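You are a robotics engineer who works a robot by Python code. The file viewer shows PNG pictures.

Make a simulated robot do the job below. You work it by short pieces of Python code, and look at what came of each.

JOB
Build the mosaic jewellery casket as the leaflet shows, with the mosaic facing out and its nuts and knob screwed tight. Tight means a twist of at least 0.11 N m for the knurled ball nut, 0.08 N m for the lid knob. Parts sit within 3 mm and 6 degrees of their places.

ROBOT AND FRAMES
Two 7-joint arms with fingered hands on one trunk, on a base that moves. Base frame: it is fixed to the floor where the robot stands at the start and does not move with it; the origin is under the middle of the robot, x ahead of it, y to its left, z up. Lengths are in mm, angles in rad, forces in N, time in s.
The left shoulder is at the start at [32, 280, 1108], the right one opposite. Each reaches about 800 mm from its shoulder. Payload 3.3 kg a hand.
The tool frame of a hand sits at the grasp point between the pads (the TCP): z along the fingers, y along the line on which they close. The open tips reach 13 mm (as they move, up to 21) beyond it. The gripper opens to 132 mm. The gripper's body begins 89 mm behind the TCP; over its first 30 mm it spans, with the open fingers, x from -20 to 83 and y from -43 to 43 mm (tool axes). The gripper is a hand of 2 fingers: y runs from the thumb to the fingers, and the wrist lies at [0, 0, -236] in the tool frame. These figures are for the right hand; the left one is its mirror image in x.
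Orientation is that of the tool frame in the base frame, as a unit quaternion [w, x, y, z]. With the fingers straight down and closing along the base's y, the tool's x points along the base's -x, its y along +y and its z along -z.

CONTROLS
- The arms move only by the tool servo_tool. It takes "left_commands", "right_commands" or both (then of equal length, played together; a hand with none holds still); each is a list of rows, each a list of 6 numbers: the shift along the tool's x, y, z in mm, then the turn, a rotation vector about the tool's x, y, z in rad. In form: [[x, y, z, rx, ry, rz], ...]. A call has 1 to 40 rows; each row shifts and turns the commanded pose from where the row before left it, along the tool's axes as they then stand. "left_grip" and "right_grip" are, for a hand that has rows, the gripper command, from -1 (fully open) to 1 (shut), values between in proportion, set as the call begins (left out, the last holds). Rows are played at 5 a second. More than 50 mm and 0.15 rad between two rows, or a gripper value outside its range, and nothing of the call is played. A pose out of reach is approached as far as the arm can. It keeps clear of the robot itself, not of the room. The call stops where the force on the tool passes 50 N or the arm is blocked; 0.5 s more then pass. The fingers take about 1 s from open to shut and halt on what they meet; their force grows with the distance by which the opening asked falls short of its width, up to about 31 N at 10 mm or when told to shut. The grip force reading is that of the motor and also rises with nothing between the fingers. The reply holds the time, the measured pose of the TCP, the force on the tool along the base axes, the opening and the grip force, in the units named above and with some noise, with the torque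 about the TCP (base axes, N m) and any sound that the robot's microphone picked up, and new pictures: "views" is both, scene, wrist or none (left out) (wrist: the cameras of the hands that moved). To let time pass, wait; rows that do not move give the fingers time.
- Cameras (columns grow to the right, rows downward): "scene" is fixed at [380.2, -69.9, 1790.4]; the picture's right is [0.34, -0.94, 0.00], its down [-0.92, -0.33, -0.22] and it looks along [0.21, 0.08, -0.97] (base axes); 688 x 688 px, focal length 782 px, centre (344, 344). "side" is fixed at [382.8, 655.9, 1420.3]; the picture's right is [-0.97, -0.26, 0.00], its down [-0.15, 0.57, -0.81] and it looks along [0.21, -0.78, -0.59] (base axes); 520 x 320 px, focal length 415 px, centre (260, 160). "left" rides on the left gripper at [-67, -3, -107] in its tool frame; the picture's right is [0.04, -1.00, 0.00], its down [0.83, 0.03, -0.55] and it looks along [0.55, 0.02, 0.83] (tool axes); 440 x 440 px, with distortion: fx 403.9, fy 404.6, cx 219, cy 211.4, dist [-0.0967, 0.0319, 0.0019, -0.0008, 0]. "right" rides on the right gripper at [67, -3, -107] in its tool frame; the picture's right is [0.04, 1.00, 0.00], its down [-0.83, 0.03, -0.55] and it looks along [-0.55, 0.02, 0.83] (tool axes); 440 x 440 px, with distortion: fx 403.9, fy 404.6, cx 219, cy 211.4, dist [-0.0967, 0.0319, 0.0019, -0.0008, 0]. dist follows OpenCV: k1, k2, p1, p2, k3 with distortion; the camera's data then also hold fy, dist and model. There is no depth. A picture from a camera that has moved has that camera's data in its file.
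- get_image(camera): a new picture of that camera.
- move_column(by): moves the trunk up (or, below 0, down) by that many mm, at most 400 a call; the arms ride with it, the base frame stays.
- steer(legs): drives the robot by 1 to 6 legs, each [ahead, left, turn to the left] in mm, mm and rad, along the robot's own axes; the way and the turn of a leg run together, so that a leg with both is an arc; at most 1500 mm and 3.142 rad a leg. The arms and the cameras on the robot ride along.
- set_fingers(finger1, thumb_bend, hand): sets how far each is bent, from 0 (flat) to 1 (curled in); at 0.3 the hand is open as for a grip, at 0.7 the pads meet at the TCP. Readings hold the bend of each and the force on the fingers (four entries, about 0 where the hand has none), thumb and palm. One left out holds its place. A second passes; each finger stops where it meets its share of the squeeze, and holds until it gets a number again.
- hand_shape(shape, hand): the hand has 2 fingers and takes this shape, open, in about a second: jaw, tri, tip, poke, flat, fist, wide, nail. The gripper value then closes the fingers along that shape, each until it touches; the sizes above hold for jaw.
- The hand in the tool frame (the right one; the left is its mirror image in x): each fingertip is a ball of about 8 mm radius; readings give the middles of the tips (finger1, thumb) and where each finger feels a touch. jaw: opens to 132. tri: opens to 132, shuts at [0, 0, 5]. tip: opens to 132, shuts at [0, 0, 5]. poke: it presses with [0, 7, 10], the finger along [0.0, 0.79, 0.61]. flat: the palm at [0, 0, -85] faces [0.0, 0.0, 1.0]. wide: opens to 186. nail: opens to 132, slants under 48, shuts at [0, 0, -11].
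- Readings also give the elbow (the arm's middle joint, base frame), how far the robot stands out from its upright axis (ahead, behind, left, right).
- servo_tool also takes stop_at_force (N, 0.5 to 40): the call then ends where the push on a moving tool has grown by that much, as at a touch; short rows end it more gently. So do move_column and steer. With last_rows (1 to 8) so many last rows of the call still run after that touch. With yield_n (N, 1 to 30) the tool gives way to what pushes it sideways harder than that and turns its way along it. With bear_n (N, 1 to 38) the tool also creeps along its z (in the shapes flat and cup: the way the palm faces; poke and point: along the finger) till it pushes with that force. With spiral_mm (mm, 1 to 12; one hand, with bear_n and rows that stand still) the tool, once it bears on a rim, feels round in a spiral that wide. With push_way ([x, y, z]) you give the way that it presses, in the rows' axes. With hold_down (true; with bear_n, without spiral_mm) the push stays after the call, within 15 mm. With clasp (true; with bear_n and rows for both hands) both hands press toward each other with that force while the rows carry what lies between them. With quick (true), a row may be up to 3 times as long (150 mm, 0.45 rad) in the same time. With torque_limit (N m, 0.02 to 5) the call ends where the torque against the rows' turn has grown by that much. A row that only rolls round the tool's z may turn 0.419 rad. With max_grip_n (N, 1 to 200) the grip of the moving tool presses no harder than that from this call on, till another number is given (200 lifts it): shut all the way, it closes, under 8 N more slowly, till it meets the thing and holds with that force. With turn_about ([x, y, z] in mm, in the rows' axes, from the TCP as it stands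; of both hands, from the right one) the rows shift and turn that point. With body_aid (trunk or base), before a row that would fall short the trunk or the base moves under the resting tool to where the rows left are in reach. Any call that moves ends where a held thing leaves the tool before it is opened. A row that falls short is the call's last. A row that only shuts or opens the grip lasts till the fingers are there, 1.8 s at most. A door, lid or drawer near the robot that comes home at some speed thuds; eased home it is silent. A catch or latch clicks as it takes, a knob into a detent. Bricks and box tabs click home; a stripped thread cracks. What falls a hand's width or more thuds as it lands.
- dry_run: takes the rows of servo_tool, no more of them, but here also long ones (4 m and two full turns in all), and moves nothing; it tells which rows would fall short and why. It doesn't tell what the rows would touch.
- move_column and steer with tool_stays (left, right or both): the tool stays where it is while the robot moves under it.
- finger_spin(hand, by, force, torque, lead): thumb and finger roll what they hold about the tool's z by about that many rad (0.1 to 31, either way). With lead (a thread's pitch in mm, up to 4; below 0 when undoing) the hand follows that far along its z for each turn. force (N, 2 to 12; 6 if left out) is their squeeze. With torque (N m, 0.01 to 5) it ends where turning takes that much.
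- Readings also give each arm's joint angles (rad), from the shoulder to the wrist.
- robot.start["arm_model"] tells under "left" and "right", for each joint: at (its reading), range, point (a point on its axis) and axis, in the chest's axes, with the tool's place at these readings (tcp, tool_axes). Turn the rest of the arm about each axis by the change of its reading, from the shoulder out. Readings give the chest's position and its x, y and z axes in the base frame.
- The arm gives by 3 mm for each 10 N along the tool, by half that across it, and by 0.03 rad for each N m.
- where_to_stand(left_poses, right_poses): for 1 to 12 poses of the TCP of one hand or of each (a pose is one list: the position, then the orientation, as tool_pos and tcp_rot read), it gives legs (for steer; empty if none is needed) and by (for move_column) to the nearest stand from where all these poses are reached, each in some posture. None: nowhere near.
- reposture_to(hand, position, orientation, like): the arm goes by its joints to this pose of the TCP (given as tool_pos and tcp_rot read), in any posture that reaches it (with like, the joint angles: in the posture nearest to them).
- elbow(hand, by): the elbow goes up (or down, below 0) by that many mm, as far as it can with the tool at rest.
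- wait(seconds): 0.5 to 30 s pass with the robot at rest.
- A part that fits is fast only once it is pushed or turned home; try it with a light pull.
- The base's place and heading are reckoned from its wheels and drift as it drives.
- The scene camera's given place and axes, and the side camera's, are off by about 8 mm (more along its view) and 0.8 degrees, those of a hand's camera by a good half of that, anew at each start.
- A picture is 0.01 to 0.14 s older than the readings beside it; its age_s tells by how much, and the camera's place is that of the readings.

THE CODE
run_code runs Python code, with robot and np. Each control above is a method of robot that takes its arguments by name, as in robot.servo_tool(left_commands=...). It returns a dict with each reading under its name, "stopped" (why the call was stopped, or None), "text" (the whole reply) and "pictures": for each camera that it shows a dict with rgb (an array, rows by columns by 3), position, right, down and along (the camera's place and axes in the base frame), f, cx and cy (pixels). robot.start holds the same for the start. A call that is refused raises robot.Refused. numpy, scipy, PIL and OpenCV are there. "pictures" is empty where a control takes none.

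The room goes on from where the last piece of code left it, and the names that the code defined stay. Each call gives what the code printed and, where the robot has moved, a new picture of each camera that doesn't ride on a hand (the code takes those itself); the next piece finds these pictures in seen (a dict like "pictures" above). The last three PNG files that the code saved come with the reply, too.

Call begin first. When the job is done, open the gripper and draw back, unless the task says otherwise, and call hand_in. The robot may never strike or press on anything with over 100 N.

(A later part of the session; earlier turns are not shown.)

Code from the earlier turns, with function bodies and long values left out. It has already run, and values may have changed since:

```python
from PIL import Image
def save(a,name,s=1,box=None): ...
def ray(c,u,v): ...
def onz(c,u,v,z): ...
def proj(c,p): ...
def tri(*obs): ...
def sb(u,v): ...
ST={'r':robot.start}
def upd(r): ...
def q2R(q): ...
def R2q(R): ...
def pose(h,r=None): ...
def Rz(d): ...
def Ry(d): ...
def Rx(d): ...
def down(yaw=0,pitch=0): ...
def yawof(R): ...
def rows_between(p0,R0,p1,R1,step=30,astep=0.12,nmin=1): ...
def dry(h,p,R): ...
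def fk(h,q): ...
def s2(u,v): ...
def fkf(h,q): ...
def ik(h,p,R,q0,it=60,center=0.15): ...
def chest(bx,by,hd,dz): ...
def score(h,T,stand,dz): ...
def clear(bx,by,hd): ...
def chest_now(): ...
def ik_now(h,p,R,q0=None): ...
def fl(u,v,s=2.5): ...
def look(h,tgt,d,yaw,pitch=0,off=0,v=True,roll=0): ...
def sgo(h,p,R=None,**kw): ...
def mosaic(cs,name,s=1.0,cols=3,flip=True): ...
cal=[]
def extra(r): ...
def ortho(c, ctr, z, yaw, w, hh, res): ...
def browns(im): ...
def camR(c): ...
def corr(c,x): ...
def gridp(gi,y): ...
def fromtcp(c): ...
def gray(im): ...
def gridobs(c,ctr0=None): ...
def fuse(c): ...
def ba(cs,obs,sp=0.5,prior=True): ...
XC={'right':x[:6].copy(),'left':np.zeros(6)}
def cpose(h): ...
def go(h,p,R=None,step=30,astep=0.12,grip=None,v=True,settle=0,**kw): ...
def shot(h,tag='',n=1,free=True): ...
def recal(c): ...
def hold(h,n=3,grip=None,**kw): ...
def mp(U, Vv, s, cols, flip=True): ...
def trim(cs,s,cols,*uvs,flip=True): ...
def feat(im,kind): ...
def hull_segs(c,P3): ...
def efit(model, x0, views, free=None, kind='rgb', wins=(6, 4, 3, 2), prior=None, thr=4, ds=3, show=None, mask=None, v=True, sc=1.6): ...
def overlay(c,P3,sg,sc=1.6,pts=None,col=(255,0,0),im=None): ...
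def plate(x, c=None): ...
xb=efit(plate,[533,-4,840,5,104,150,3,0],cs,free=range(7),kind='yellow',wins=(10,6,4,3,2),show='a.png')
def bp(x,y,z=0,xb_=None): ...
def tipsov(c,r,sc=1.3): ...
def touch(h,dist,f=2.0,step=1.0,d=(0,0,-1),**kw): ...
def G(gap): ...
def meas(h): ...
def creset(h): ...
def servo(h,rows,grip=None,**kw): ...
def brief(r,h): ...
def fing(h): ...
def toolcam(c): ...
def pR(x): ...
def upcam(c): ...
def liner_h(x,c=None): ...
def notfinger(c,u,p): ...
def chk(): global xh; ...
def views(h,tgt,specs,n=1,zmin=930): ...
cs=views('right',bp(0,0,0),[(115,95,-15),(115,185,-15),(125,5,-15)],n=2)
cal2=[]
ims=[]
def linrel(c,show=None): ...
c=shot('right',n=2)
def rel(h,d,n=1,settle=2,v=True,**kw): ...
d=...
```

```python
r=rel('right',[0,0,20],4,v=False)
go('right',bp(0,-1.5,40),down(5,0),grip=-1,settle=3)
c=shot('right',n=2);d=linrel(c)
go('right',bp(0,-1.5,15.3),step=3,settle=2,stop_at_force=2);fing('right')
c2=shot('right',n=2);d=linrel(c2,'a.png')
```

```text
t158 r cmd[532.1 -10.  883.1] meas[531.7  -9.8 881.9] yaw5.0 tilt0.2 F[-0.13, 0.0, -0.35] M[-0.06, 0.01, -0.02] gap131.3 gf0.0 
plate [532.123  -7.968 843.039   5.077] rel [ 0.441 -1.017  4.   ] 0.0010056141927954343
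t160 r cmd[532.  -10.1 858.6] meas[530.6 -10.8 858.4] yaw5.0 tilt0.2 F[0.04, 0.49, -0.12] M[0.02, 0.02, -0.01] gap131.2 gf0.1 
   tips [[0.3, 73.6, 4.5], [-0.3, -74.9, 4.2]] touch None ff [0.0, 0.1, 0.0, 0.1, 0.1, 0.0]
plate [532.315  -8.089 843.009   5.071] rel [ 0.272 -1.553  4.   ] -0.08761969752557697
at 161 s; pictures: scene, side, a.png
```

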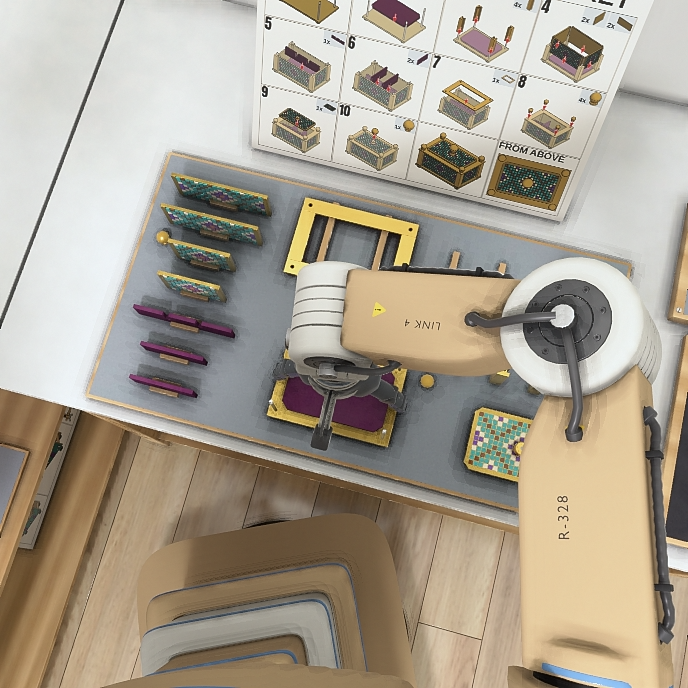

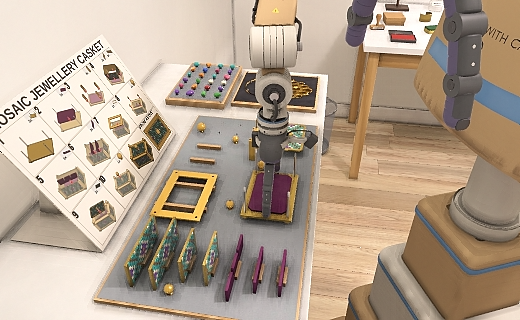

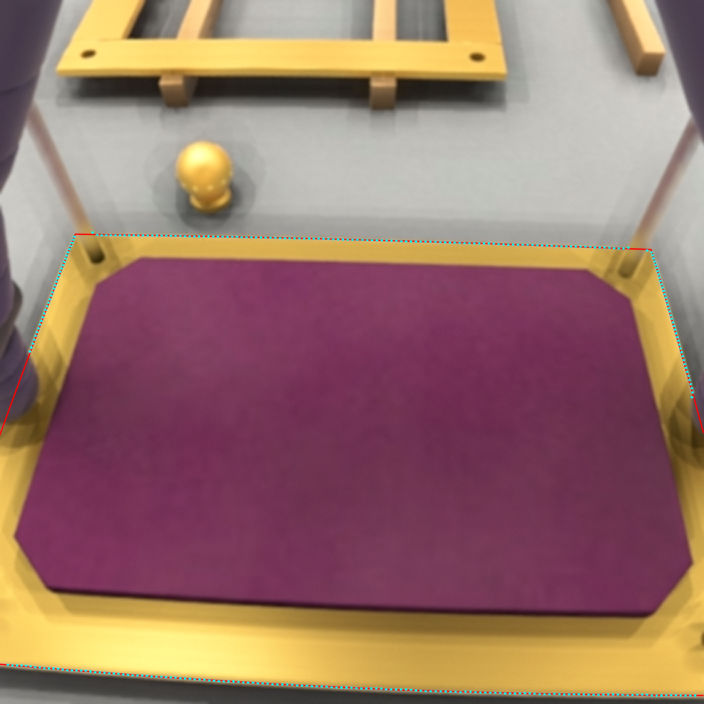

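```python
def linrel(c,show=None):
    a=efit(plate,np.r_[xb[:2],843.4,5,103.5,149.4,2,0],[c],free=[0,1,2,3],kind='yellow',wins=(5,3,2),v=False,mask=notfinger,prior=[3,3,0.3,1],show=show)
    b=efit(plate,np.r_[xb[:2],a[2]+4,5,78.3,124.5,3.5,9.1],[c],free=[0,1,2,3],kind='purple',wins=(6,3,2),v=False,mask=notfinger)
    d=Rz(-5)@(b[:3]-a[:3]);print('plate',a[:4],'rel',d,b[3]-a[3]);return d
linrel(c);d=linrel(c2)
r=rel('right',Rz(5)@[0,4,0],4);d=linrel(shot('right',n=2))
for i in range(9):
    if d[1]>-0.45:break
    r=rel('right',Rz(5)@[0,0.7,0],1);d=linrel(shot('right',n=2));fing('right')
```

```text
plate [532.123  -7.968 843.039   5.077] rel [ 0.14  -0.892  5.166] 0.010231266779507031
plate [532.315  -8.089 843.009   5.071] rel [-0.046 -0.854  5.42 ] -0.04507381810662903
t162 r cmd[531.5  -6.2 858.7] meas[530.9  -6.9 859.1] yaw5.0 tilt0.2 F[-0.73, -0.65, 0.44] M[0.01, 0.03, -0.04] gap131.2 gf0.1 
plate [532.447  -8.482 843.038   5.092] rel [-0.043 -0.892  5.42 ] -0.0026974410628328727
t162 r cmd[531.5  -5.6 858.7] meas[531.5  -6.2 858.4] yaw5.0 tilt0.2 F[-0.09, 0.03, -0.2] M[-0.02, -0.01, 0.0] gap131.2 gf0.0 
plate [532.959  -8.8   843.048   5.074] rel [-0.049 -0.864  5.419] 0.01127349120323995
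   tips [[0.3, 73.6, 4.5], [-0.3, -74.9, 4.2]] touch None ff [0.1, 0.0, 0.0, 0.1, 0.0, 0.1]
t163 r cmd[531.4  -5.  858.6] meas[531.4  -6.2 858.3] yaw5.0 tilt0.2 F[0.0, -0.12, 0.3] M[0.01, -0.01, 0.01] gap131.2 gf0.0 
plate [532.927  -8.603 843.      5.073] rel [-0.052 -0.87   5.427] 0.011769087299805747
   tips [[0.3, 73.6, 4.5], [-0.3, -74.9, 4.2]] touch None ff [0.0, 0.0, 0.0, 0.0, 0.0, 0.0]
t164 r cmd[531.4  -4.4 858.4] meas[531.5  -4.7 857.3] yaw5.0 tilt0.2 F[-0.13, 0.27, 0.04] M[0.01, -0.02, 0.03] gap131.2 gf0.0 
plate [531.977  -8.46  842.671   4.947] rel [ 0.015 -0.951  5.425] 0.03642093215242337
   tips [[0.3, 73.6, 4.5], [-0.3, -74.9, 4.2]] touch None ff [0.0, 0.0, 0.0, 0.1, 0.1, 0.0]
t165 r cmd[531.3  -3.6 858.5] meas[531.1  -3.2 858.5] yaw5.0 tilt0.2 F[0.35, -0.48, -0.01] M[-0.02, 0.0, 0.0] gap131.3 gf0.1 
plate [531.828  -8.17  842.961   5.   ] rel [-0.018 -0.659  5.428] 0.025701972074778645
   tips [[0.3, 73.6, 4.5], [-0.3, -74.9, 4.2]] touch None ff [0.0, 0.1, 0.0, 0.0, 0.1, 0.0]
t165 r cmd[531.2  -2.9 858.5] meas[531.   -3.2 858.5] yaw5.0 tilt0.2 F[0.09, -0.1, -0.44] M[0.0, 0.01, 0.03] gap131.3 gf0.0 
plate [531.793  -7.923 842.988   4.993] rel [-0.014 -0.648  5.421] 0.03682100052217674
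   tips [[0.3, 73.6, 4.5], [-0.3, -74.9, 4.2]] touch None ff [0.1, 0.1, 0.1, 0.1, 0.0, 0.0]
t166 r cmd[531.3  -2.2 858.4] meas[532.5  -1.4 857.9] yaw5.0 tilt0.2 F[-0.06, -0.06, -0.16] M[-0.01, 0.01, -0.02] gap131.3 gf0.1 
plate [531.922  -7.816 842.961   5.031] rel [0.219 0.47  5.408] 0.47985096516467074
   tips [[0.3, 73.6, 4.5], [-0.3, -74.9, 4.2]] touch None ff [0.1, 0.0, 0.0, 0.0, 0.3, 0.1]
at 166 s; pictures: scene, side
```

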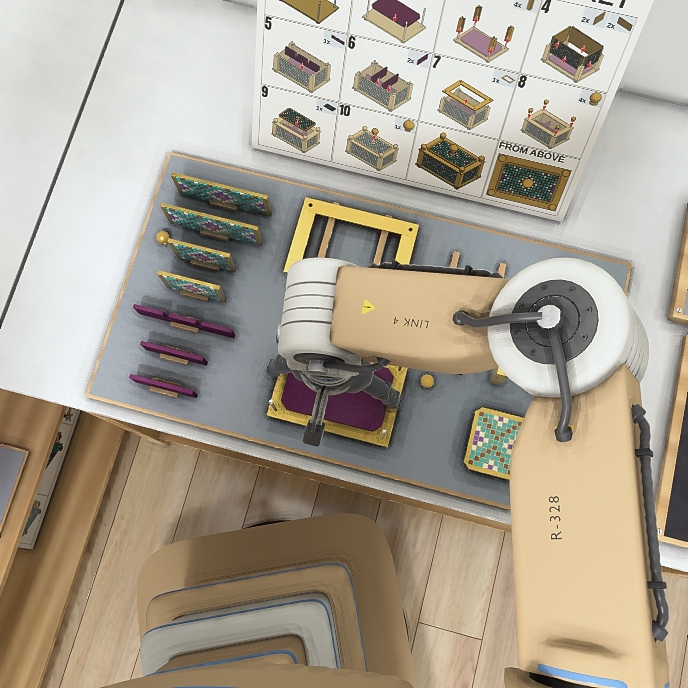

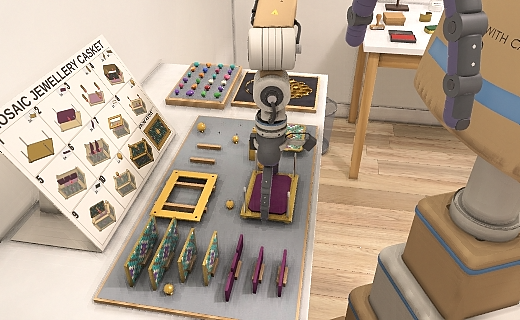

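```python
r=rel('right',Rz(5)@[0,-4,2],2,v=False);r=rel('right',[0,0,100],5,v=False)
def post_pts(s=14,gw=5.5,gd=3.4):
    a=s/2;g=gw/2
    return np.array([(-a,a),(a,a),(a,g),(a-gd,g),(a-gd,-g),(a,-g),(a,-a),(g,-a),(g,-a+gd),(-g,-a+gd),(-g,-a),(-a,-a)])
def post_model(p,R,c,H=57,s=14,top=True,vert=True,zr=None):
    o=post_pts(s);n=len(o);P=np.vstack([np.c_[o,np.zeros(n)],np.c_[o,-H*np.ones(n)]])
    ang=np.radians(np.arange(0,360,60));P=np.vstack([P])@R.T+p
    sg=[]
    if top: sg+=[(i,(i+1)%n) for i in range(n)]
    if vert:
        cor=[0,1,6,11];v=c['position']-p;vl=R.T@v
        s_=[np.cross(vl[:2]-o[i],-o[i])/np.linalg.norm(vl[:2]-o[i]) for i in cor]
        for i in (cor[int(np.argmin(s_))],cor[int(np.argmax(s_))]): sg.append((i,i+n))
    return P,sg
def posts4(x,c):
    Ps=[];S=[]
    for k in range(4):
        P,sg=post_model(np.array([x[3*k],x[3*k+1],x[12]]),Rz(x[3*k+2]),c,H=50,s=x[13]);S+=[(i+24*k,j+24*k) for i,j in sg];Ps.append(P)
    return np.vstack(Ps),S
pv=views('right',[613,-205,880],[(90,95,-15),(85,5,-15),(85,185,-15)],n=2)
x0=np.r_[607.5,-139.5,5,611.6,-186.5,5,615.7,-233.5,5,619.8,-280.5,5,887,14]
import warnings;warnings.filterwarnings('ignore')
xp=efit(posts4,x0,pv+[cal2[0]],wins=(4,3,2,2),ds=2,show='a.png')
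```

```text
SKIP [ 649. -202.  978.] right hand would fall short: row 14, 15, 16, 17, 18, 19, 20, 21 (row 14: joint 7 at its end (1 is at the shoulder); short by 3.0 mm and 0.14 rad; another posture of the arm reaches the last pose; with body_aid the robot looks for a place from which the rows are in reach)
fit [ 608.04  -138.341    7.646  612.342 -185.742    7.645  616.634 -233.543    5.554  620.939 -280.9      4.783  887.73    13.904] n [268, 207, 307] med res 0.27
at 176 s; pictures: scene, side, a.png
```

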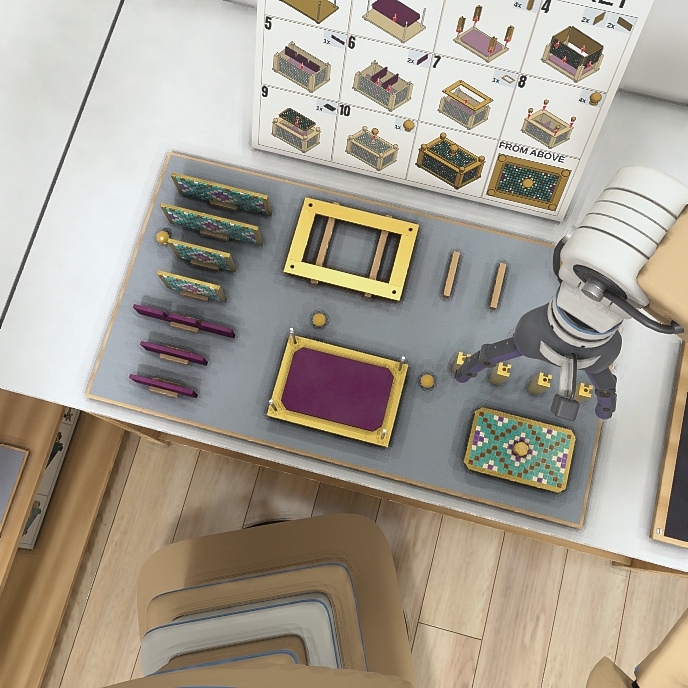

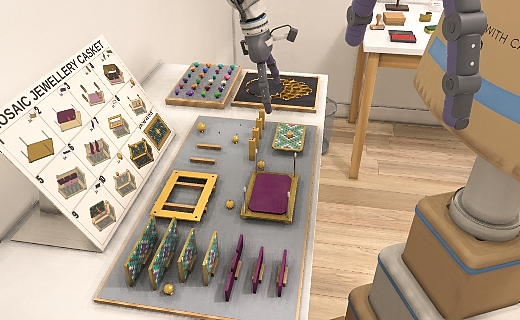

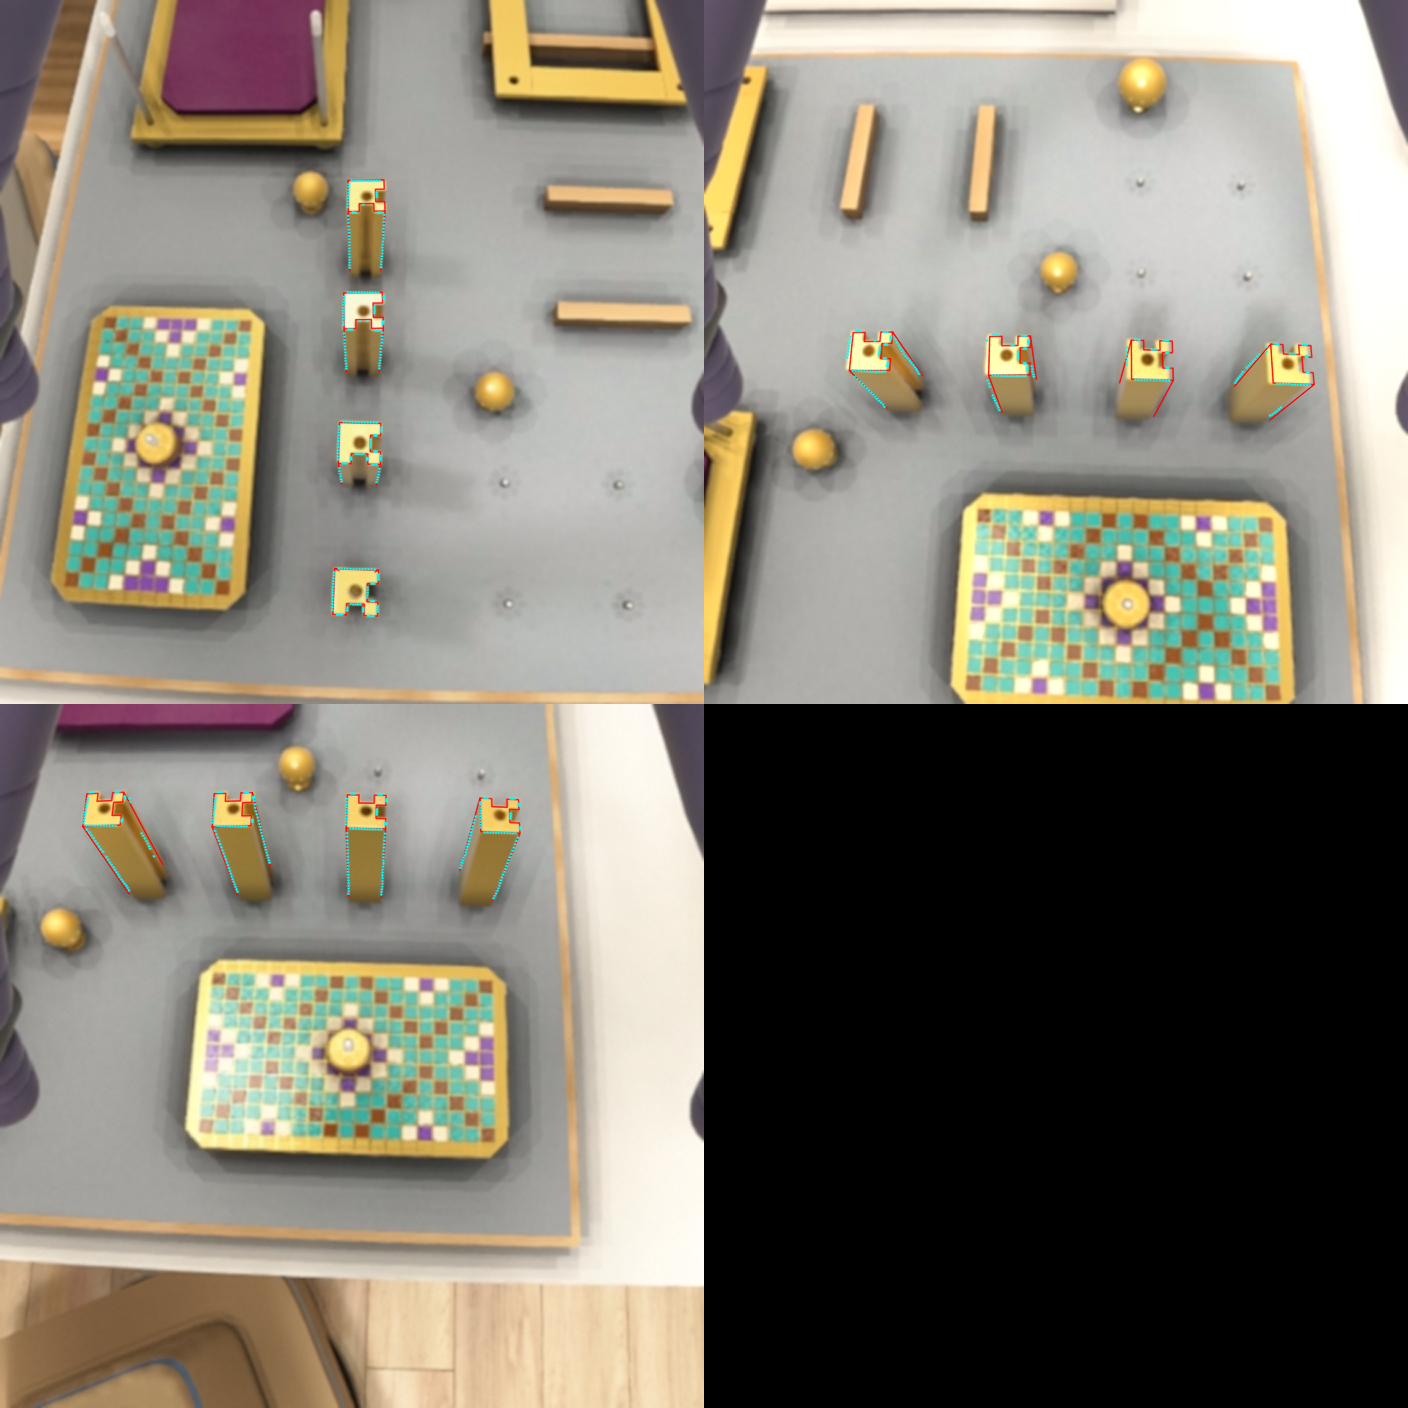

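```python
YAW={'right':yawof(cpose('right')[1])}
def j7yaw(h):
    r=ST['r'];return r[h+'_joint angles'][6]
def goy(h,p,yaw,step=30,astep=0.14,grip=None,v=False,settle=0,pitch=0,**kw):
    # turn about the vertical the way that keeps joint 7 in range
    p0,R0=cpose(h);y0=yawof(R0);j=j7yaw(h);sg=-1 if h=='right' else 1
    c=[(abs(j+sg*np.radians(d))>2.85,abs(d),d) for d in [((yaw-y0+180)%360-180)+k*360 for k in(-1,0,1)]]
    d=min(c)[2]
    if abs(d)>150:
        go(h,(p0+np.array(p))/2,down(y0+d/2,pitch),step=step,astep=astep,grip=grip,v=False)
    return go(h,p,down(yaw,pitch),step=step,astep=astep,grip=grip,v=v,settle=settle,**kw)
POST=[np.array([608.0,-138.5]),np.array([612.2,-185.9]),np.array([616.4,-233.4]),np.array([620.7,-280.8])];PZ=887.7
def post_w(x,c): return post_model(x[:3],Rz(x[3]),c,H=45)
def approach_post(k,yaw):
    P=POST[k];goy('right',[P[0],P[1],965],yaw,grip=G(36))
    go('right',[P[0],P[1],912],step=15,settle=2,v=False);c=shot('right',n=2)
    x=efit(post_w,[P[0],P[1],PZ,5],[c],free=[0,1,3],wins=(6,4,2,2),ds=2,mask=notfinger)
    P=(P+x[:2])/2
    go('right',[P[0],P[1],883],step=5,settle=2,stop_at_force=3);c2=shot('right',n=2)
    x=efit(post_w,[P[0],P[1],PZ,5],[c2],free=[0,1,3],wins=(6,4,2,2),ds=2,mask=notfinger)
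    print('in tool',c2['Rt'].T@(x[:3]-c2['tcp']));fing('right')
    return c,c2,x
c,c2,x=approach_post(0,95)
mosaic([overlay(c,*post_w(x,c),sc=1.8),overlay(c2,*post_w(x,c2),sc=1.8)],'a.png',1,2)
```

```text
fit [ 608.103 -138.03   887.7      4.927] n [129] med res 0.16
t182 r cmd[ 608.  -138.3  883. ] meas[ 608.  -138.6  883. ] yaw94.9 tilt0.1 F[0.65, -0.15, 0.27] M[0.02, -0.01, -0.02] gap36.0 gf0.0 
fit [ 608.304 -137.118  887.7      5.16 ] n [163] med res 0.13
in tool [-1.378 -0.41  -4.675]
   tips [[0.4, 25.0, 5.3], [-0.5, -25.8, 4.5]] touch None ff [0.0, 0.0, 0.0, 0.0, 0.1, 0.1]
at 182 s; pictures: scene, side, a.png
```

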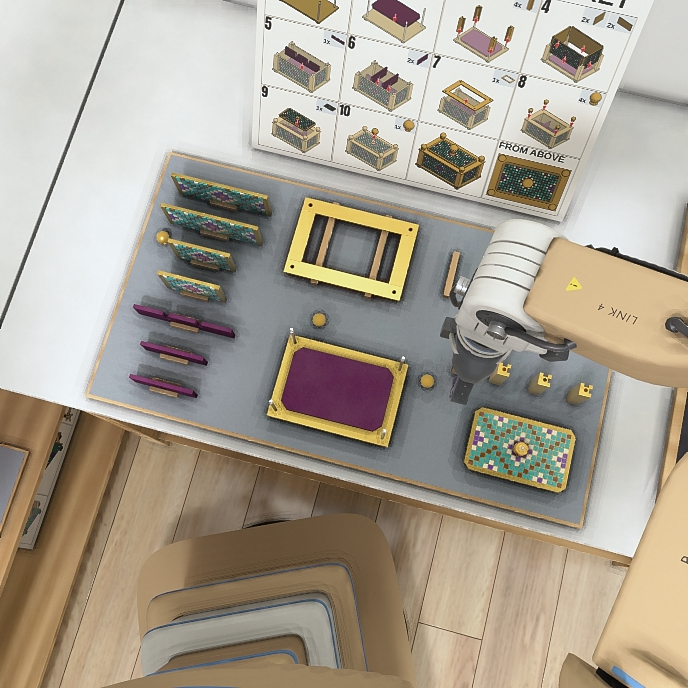

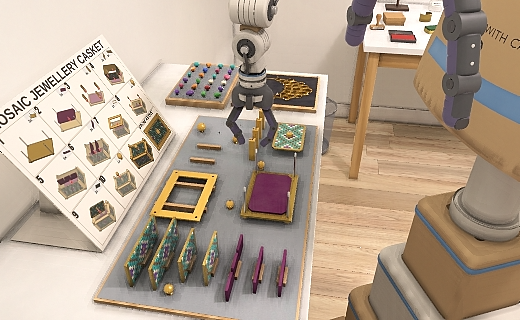

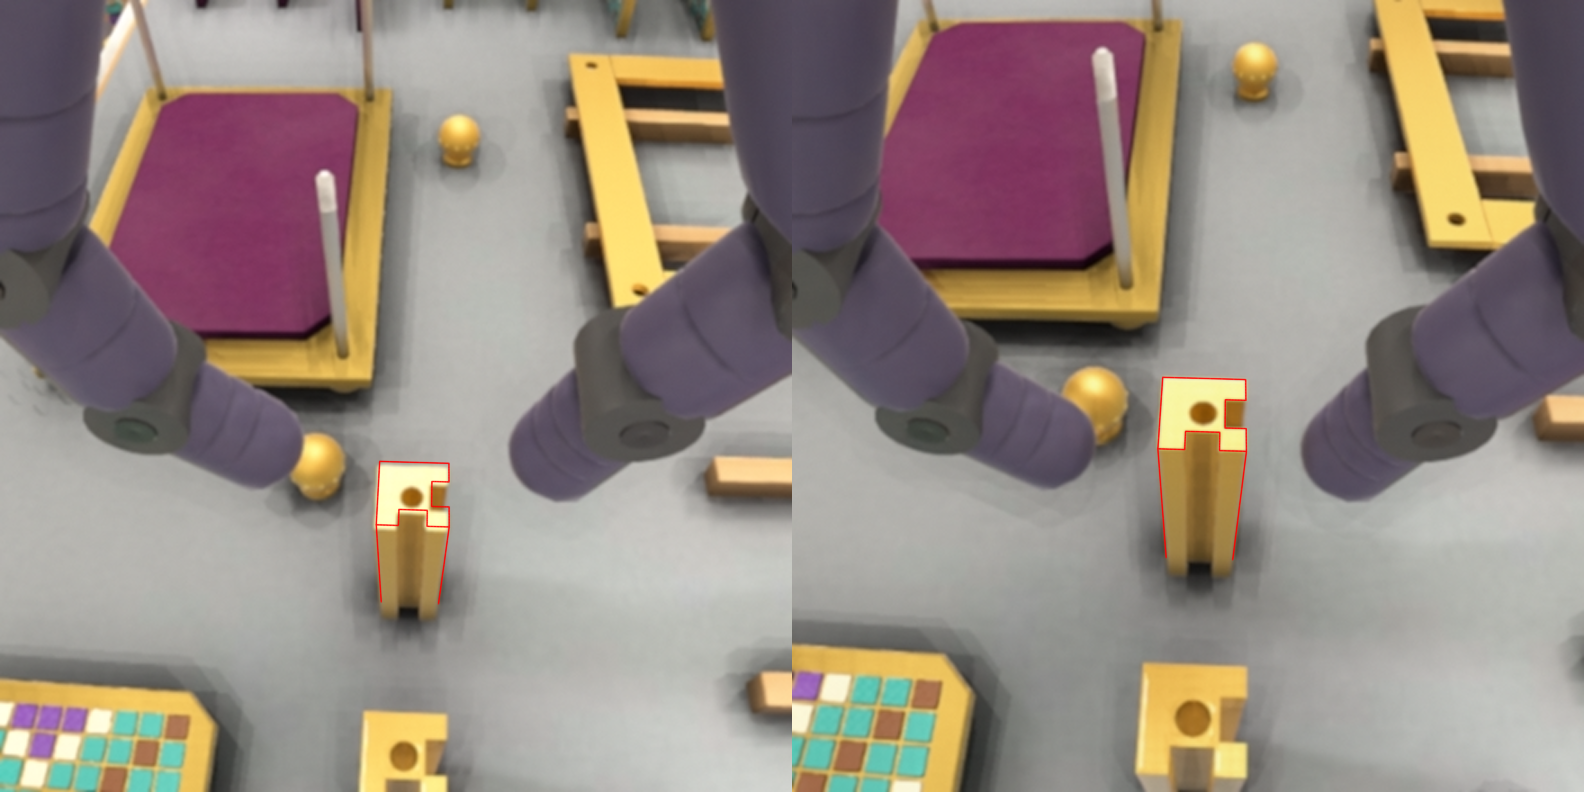

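```python
def post_full(p,R,c,H,s=13.9):
    P,sg=post_model(p,R,c,H=H,s=s);o=post_pts(s);n=12;vl=R.T@(c['position']-p)
    for i in [0,1,5,6,10,11]:
        j=(i+1)%n;e=o[j]-o[i];nr=np.array([-e[1],e[0]]);nr/=np.linalg.norm(nr)
        if nr@(vl[:2]-o[i])>0.5*np.linalg.norm(vl[:2]-o[i]): sg.append((i+n,j+n))
    return P,sg
def post_w2(x,c): return post_full(x[:3],Rz(x[3]),c,x[4])
for cc in ([c],[c2],[c,c2]): xx=efit(post_w2,np.r_[x,57],cc,wins=(4,3,2,2),ds=1.5,mask=notfinger)
r=rel('right',[0,0.6,0]);c3=shot('right',n=2);xx=efit(post_w2,xx,[c3],free=[0,1,2,3],wins=(4,3,2,2),ds=1.5,mask=notfinger);print(c3['Rt'].T@(xx[:3]-c3['tcp']))
r=hold('right',3,grip=G(22),max_grip_n=7);fing('right')
r=hold('right',10,grip=G(2),max_grip_n=7);fing('right')
r=hold('right',4,grip=1,max_grip_n=14);fing('right')
c4=shot('right',n=2)
def post_h(x,c,H=None): return post_full(x[:3],Rx(x[3])@Ry(x[4])@Rz(x[5]),c,PH)
PH=xx[4]
xh=efit(post_h,[0,0,4.7,0,0,-90],[upcam(c4)],wins=(6,4,2,2),ds=1.5,mask=notfinger,show='a.png',sc=2.4)
```

```text
fit [ 608.137 -138.351  888.327    4.832   49.77 ] n [191] med res 0.18
fit [ 608.309 -137.183  887.781    5.209   54.704] n [240] med res 0.15
fit [ 608.303 -138.223  889.151    4.95    52.978] n [192, 241] med res 0.49
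t183 r cmd[ 608.  -137.6  883.1] meas[ 607.3 -137.1  883.5] yaw94.9 tilt0.3 F[-0.28, 0.02, -0.13] M[0.0, -0.01, -0.04] gap36.0 gf0.0 
fit [ 607.838 -137.473  887.558    5.407   52.978] n [225] med res 0.16
[ 0.179 -0.27  -4.201]
t184 r cmd[ 608.  -137.6  883.1] meas[ 607.3 -137.1  883.5] yaw94.9 tilt0.1 F[0.05, -0.01, -0.3] M[-0.04, -0.01, 0.0] gap21.6 gf0.0 
   tips [[0.5, 19.3, 4.6], [0.2, -20.1, 4.5]] touch None ff [0.1, 0.0, 0.0, 0.1, 0.1, 0.1]
t187 r cmd[ 608.  -137.6  883.1] meas[ 607.3 -137.1  883.5] yaw94.9 tilt0.1 F[0.02, -0.02, 0.12] M[0.01, 0.02, 0.03] gap9.2 gf7.0 
   tips [[-0.2, 12.5, 5.7], [-0.4, -11.6, 4.9]] touch [[-0.3, 7.9, 5.1], [-0.3, -6.0, 5.2]] ff [7.4, 0.1, 0.1, 0.0, 7.8, 0.0]
t188 r cmd[ 608.  -137.6  883.1] meas[ 607.3 -137.1  883.5] yaw94.9 tilt0.1 F[0.15, 0.06, 0.07] M[0.0, -0.02, -0.03] gap8.2 gf14.2 
   tips [[1.1, 10.8, 4.4], [-0.1, -9.6, 3.0]] touch [[0.5, 5.6, 3.9], [0.0, -8.0, 3.6]] ff [12.6, 0.0, 0.0, 0.1, 12.6, 0.0]
fit [  1.78   -0.449   5.581  -0.391   3.183 -85.948] n [198] med res 0.20
at 188 s; pictures: scene, side, a.png
```

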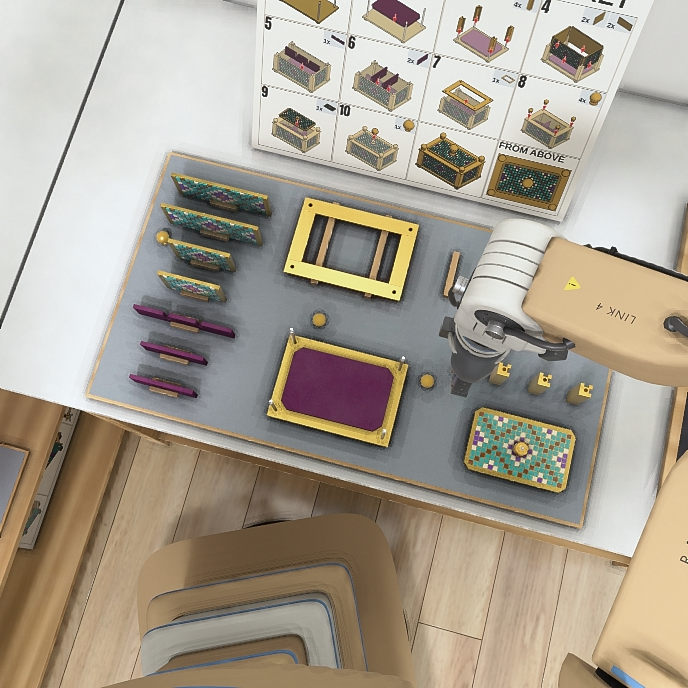

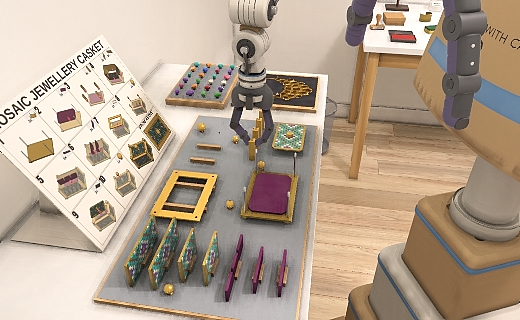

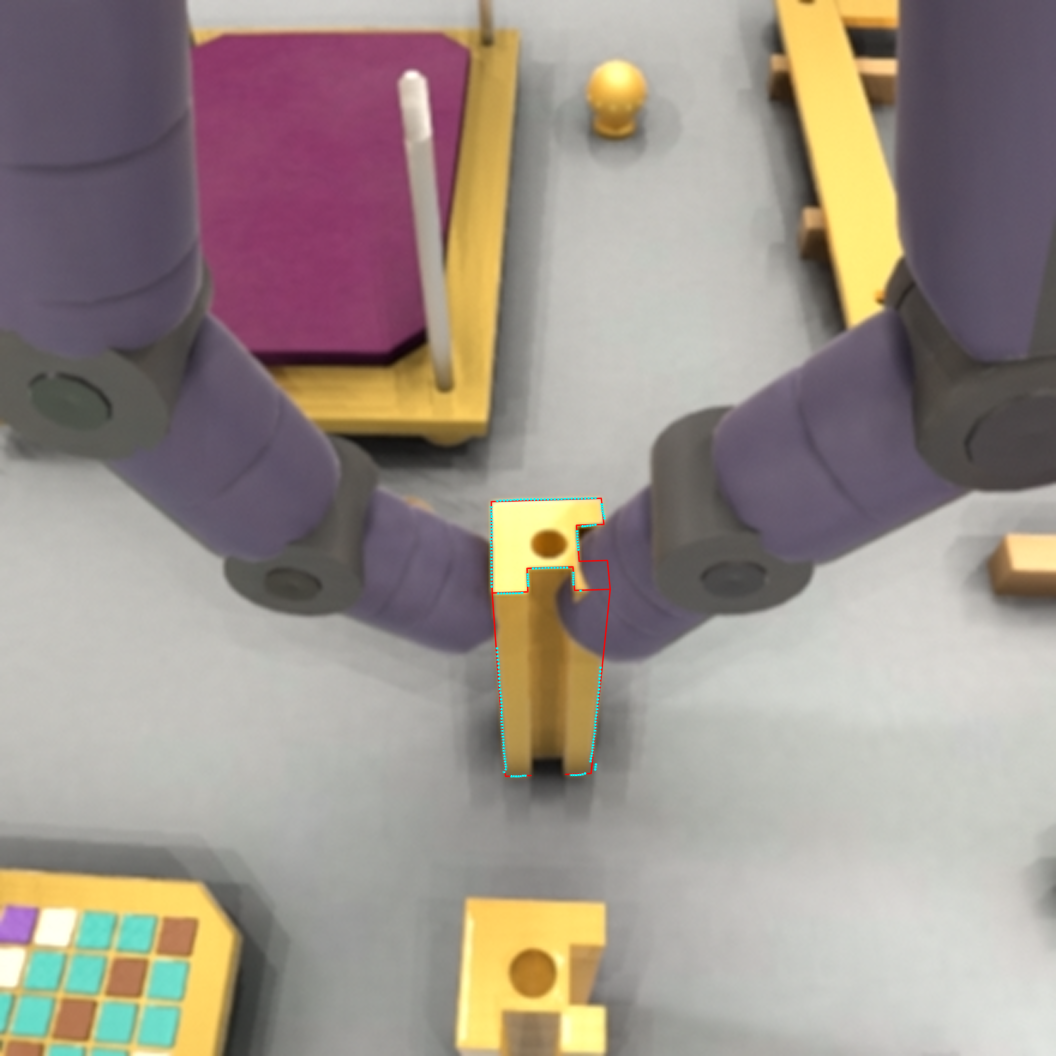

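```python
r=hold('right',5,grip=1,max_grip_n=4);fing('right');c5=shot('right',n=2)
xh=efit(post_h,xh,[upcam(c5)],wins=(6,4,2,2),ds=1.5,mask=notfinger)
r=hold('right',4,grip=G(14));r=hold('right',4,grip=G(22));fing('right');c6=shot('right',n=2)
xh=efit(post_h,xh,[upcam(c6)],wins=(6,4,2,2),ds=1.5,mask=notfinger)
mosaic([c5,c6],'a.png',1.8,2)
```

```text
t189 r cmd[ 608.  -137.6  883.1] meas[ 607.3 -137.1  883.5] yaw94.9 tilt0.1 F[0.08, 0.01, 0.38] M[-0.01, 0.02, 0.02] gap7.2 gf4.2 
   tips [[0.0, 12.1, 5.2], [0.2, -10.3, 5.6]] touch [[-0.5, 6.0, 5.2], [-1.7, -5.8, 5.1]] ff [2.7, 0.0, 0.0, 0.0, 2.0, 0.1]
fit [  2.37   -0.628   4.894  -0.072   3.426 -88.433] n [203] med res 0.22
t191 r cmd[ 608.  -137.6  883.1] meas[ 607.3 -137.1  883.5] yaw94.9 tilt0.1 F[0.22, -0.01, 0.05] M[0.0, -0.03, 0.0] gap11.8 gf0.1 
t192 r cmd[ 608.  -137.6  883.1] meas[ 607.3 -137.1  883.5] yaw94.9 tilt0.1 F[0.25, -0.14, 0.2] M[0.0, 0.04, 0.01] gap20.9 gf0.0 
   tips [[0.0, 19.2, 5.0], [-0.2, -18.9, 4.5]] touch None ff [0.0, 0.0, 0.0, 0.1, 0.0, 0.0]
fit [  1.343  -0.532   4.704  -0.113   2.245 -88.009] n [171] med res 0.09
at 192 s; pictures: scene, side, a.png
```

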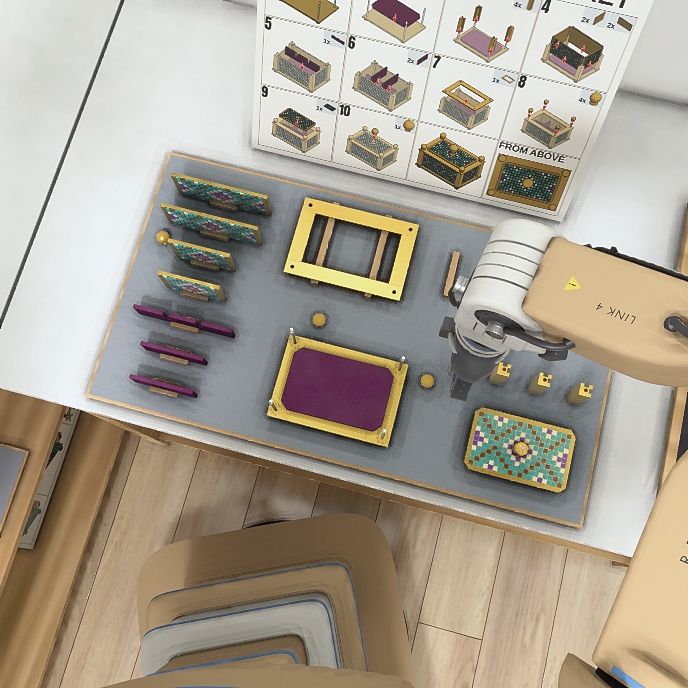

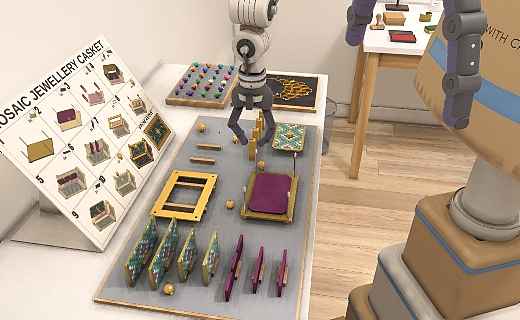

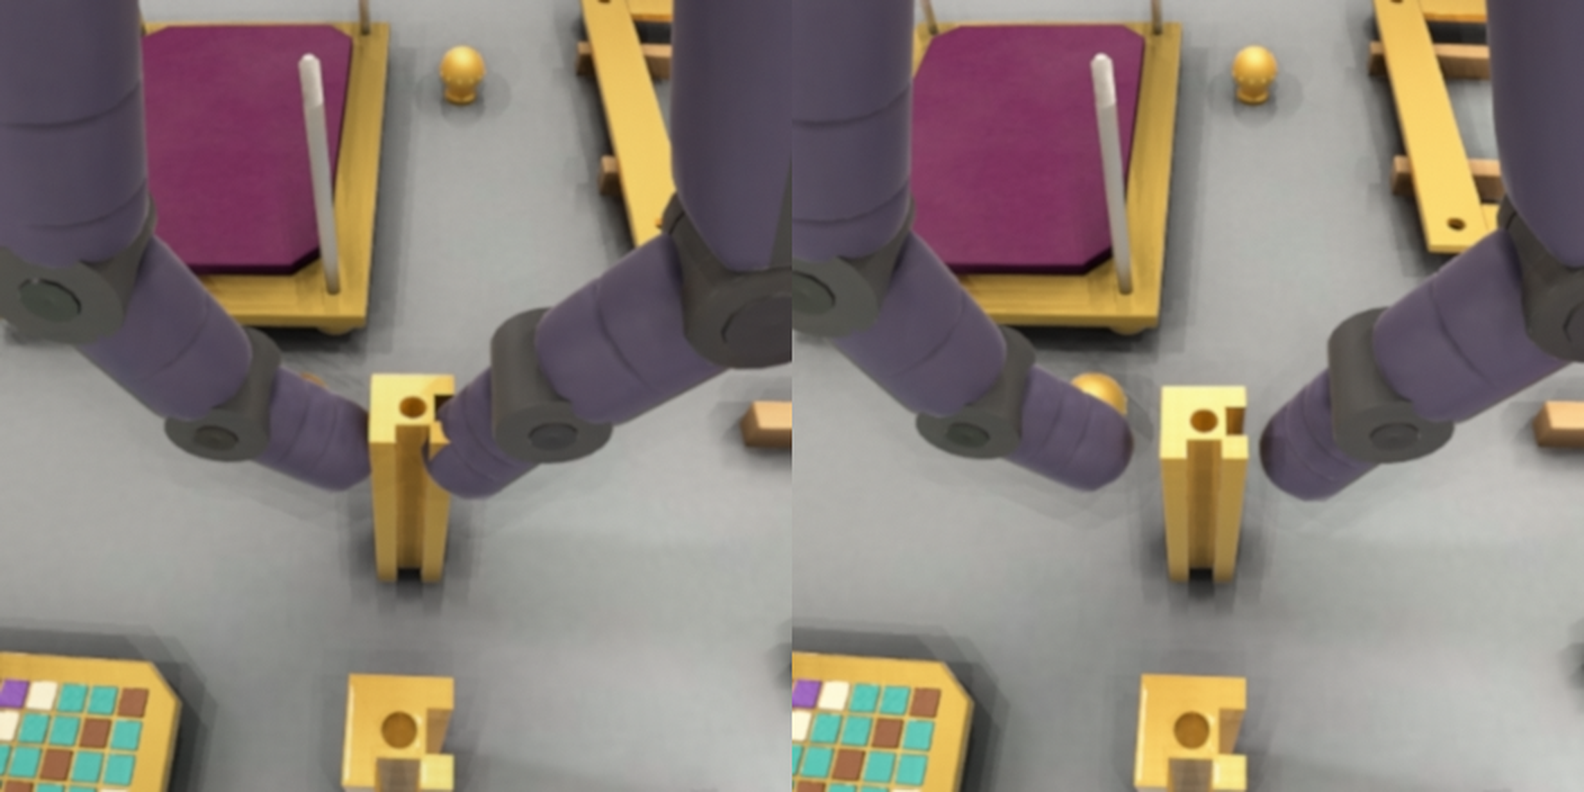

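```python
for cc in [c6,c3,c2,c]:
    xx=efit(post_w2,[608.2,-137.6,887.7,6,57.5],[cc],wins=(4,2,2),ds=1.5,mask=notfinger,kind='yellow',prior=[3,3,0.4,5,5]);print('   bottom',xx[2]-xx[4])
xx=efit(post_w2,[608.2,-137.6,887.7,6,57.5],[c6],wins=(4,2,2),ds=1.5,mask=notfinger,show='a.png',sc=3)
im=Image.open('a.png');im.crop((450,550,950,1100)).resize((1000,1100),Image.LANCZOS).save('a.png')
```

```text
fit [ 608.117 -137.327  887.498    7.374   54.112] n [188] med res 0.22
   bottom 833.3854399114103
fit [ 607.807 -137.295  887.235    5.595   54.552] n [184] med res 0.19
   bottom 832.6832341901677
fit [ 608.294 -136.982  887.516    5.352   54.835] n [196] med res 0.16
   bottom 832.681140725164
fit [ 607.978 -138.094  888.081    6.056   55.021] n [187] med res 0.22
   bottom 833.059471751839
fit [ 608.121 -137.267  887.618    7.275   54.376] n [239] med res 0.16
at 192 s; pictures: a.png
```

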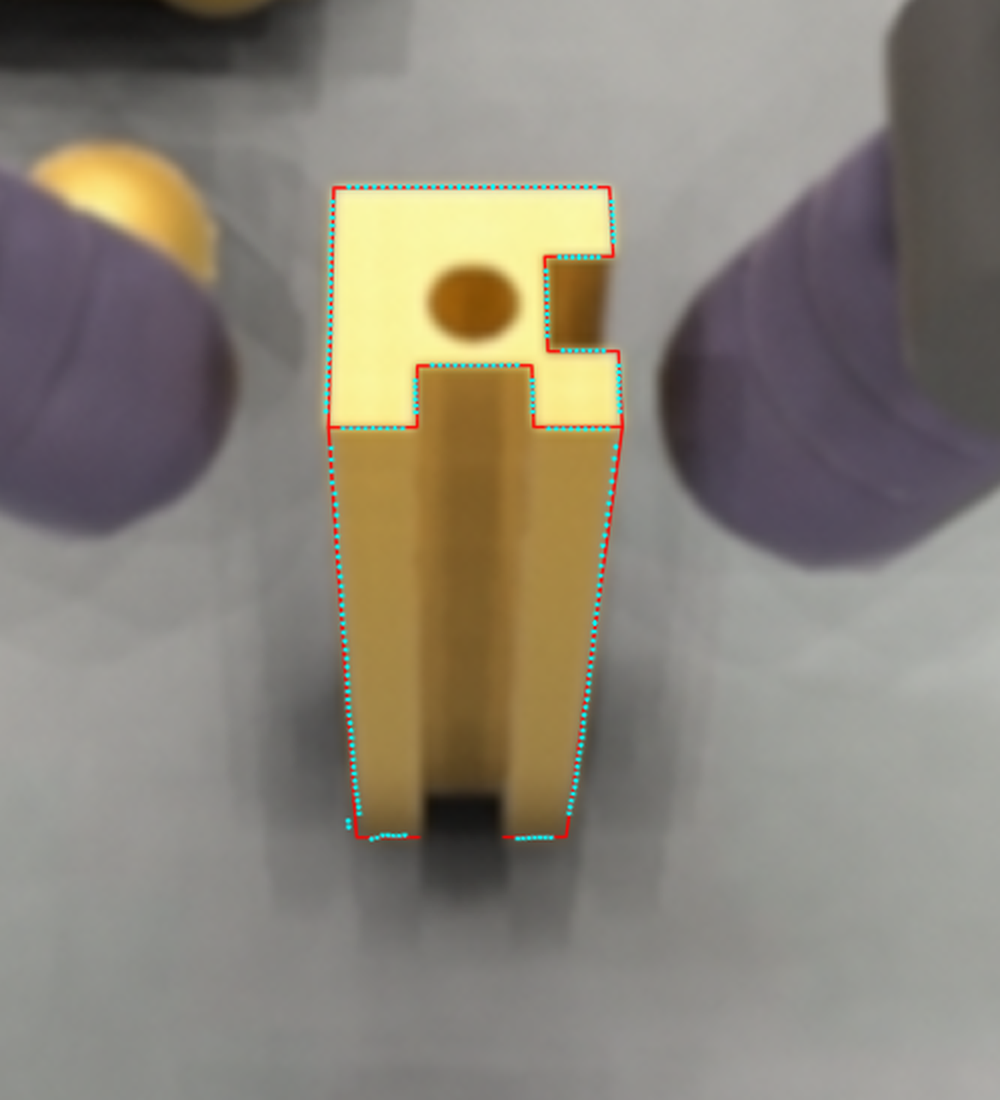

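```python
PH=54.6
def notfinger(c,u,p):
    i,j=int(round(u[1])),int(round(u[0]));f=c['rgb'][max(0,i-3):i+4,max(0,j-3):j+4].reshape(-1,3).astype(int)
    return not np.any((f[:,2]>f[:,0]+1)&(f[:,2]>f[:,1]+12))
def fit_post(c,x0,show=None,v=True):
    x=efit(post_h,x0,[upcam(c)],wins=(7,5,4,3,2,2),ds=1.5,mask=notfinger,show=show,sc=2.2,v=v,prior=[4,4,1,5,5,8])
    R=Rx(x[3])@Ry(x[4]);b=x[:3]+R@[0,0,-PH]
    if v:print('   bottom',b)
    return x,b
xh,b=fit_post(c6,[0,0,4.3,0,0,-88])
r=hold('right',12,grip=G(0),max_grip_n=5);fing('right');r=hold('right',3);fing('right')
xh,b=fit_post(shot('right',n=2),[0,0,4.3,0,0,-88])
rel('right',[0,0,10],4,v=False);rel('right',[0,0,40],4);fing('right')
xh,b=fit_post(shot('right',n=2),xh,'a.png')
```

```text
fit [  0.096  -0.574   4.276  -0.049  -0.068 -88.064] n [238] med res 0.12
   bottom [  0.162  -0.621 -50.324]
t195 r cmd[ 608.  -137.6  883.1] meas[ 607.3 -137.1  883.5] yaw94.9 tilt0.1 F[0.07, 0.0, 0.08] M[0.03, 0.03, 0.01] gap9.3 gf5.5 
   tips [[0.4, 12.7, 5.6], [1.5, -12.8, 4.6]] touch [[-0.2, 7.1, 5.0], [0.0, -7.2, 4.7]] ff [4.8, 0.0, 0.0, 0.1, 4.9, 0.0]
t196 r cmd[ 608.  -137.6  883.1] meas[ 607.3 -137.1  883.5] yaw94.9 tilt0.1 F[-0.1, -0.04, 0.09] M[0.03, -0.04, 0.0] gap9.3 gf4.8 
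   tips [[0.4, 12.7, 5.6], [1.5, -12.8, 4.6]] touch [[0.1, 7.4, 5.5], [-0.2, -7.4, 5.3]] ff [4.8, 0.0, 0.0, 0.1, 5.0, 0.1]
fit [ -0.307   1.171   5.106  -2.081   0.525 -90.175] n [240] med res 0.16
   bottom [ -0.807  -0.811 -49.456]
t198 r cmd[ 607.9 -137.7  933.2] meas[ 608.4 -137.4  933.8] yaw94.9 tilt0.3 F[0.17, -0.02, -0.53] M[0.01, 0.0, 0.01] gap9.2 gf5.7 
   tips [[0.4, 12.7, 5.6], [1.5, -12.8, 4.6]] touch [[-0.1, 6.6, 4.8], [0.1, -7.5, 4.2]] ff [4.8, 0.0, 0.0, 0.1, 5.0, 0.0]
fit [ -0.055   1.181   4.665  -2.207   0.585 -90.382] n [240] med res 0.26
   bottom [ -0.612  -0.921 -49.892]
at 198 s; pictures: scene, side, a.png
```

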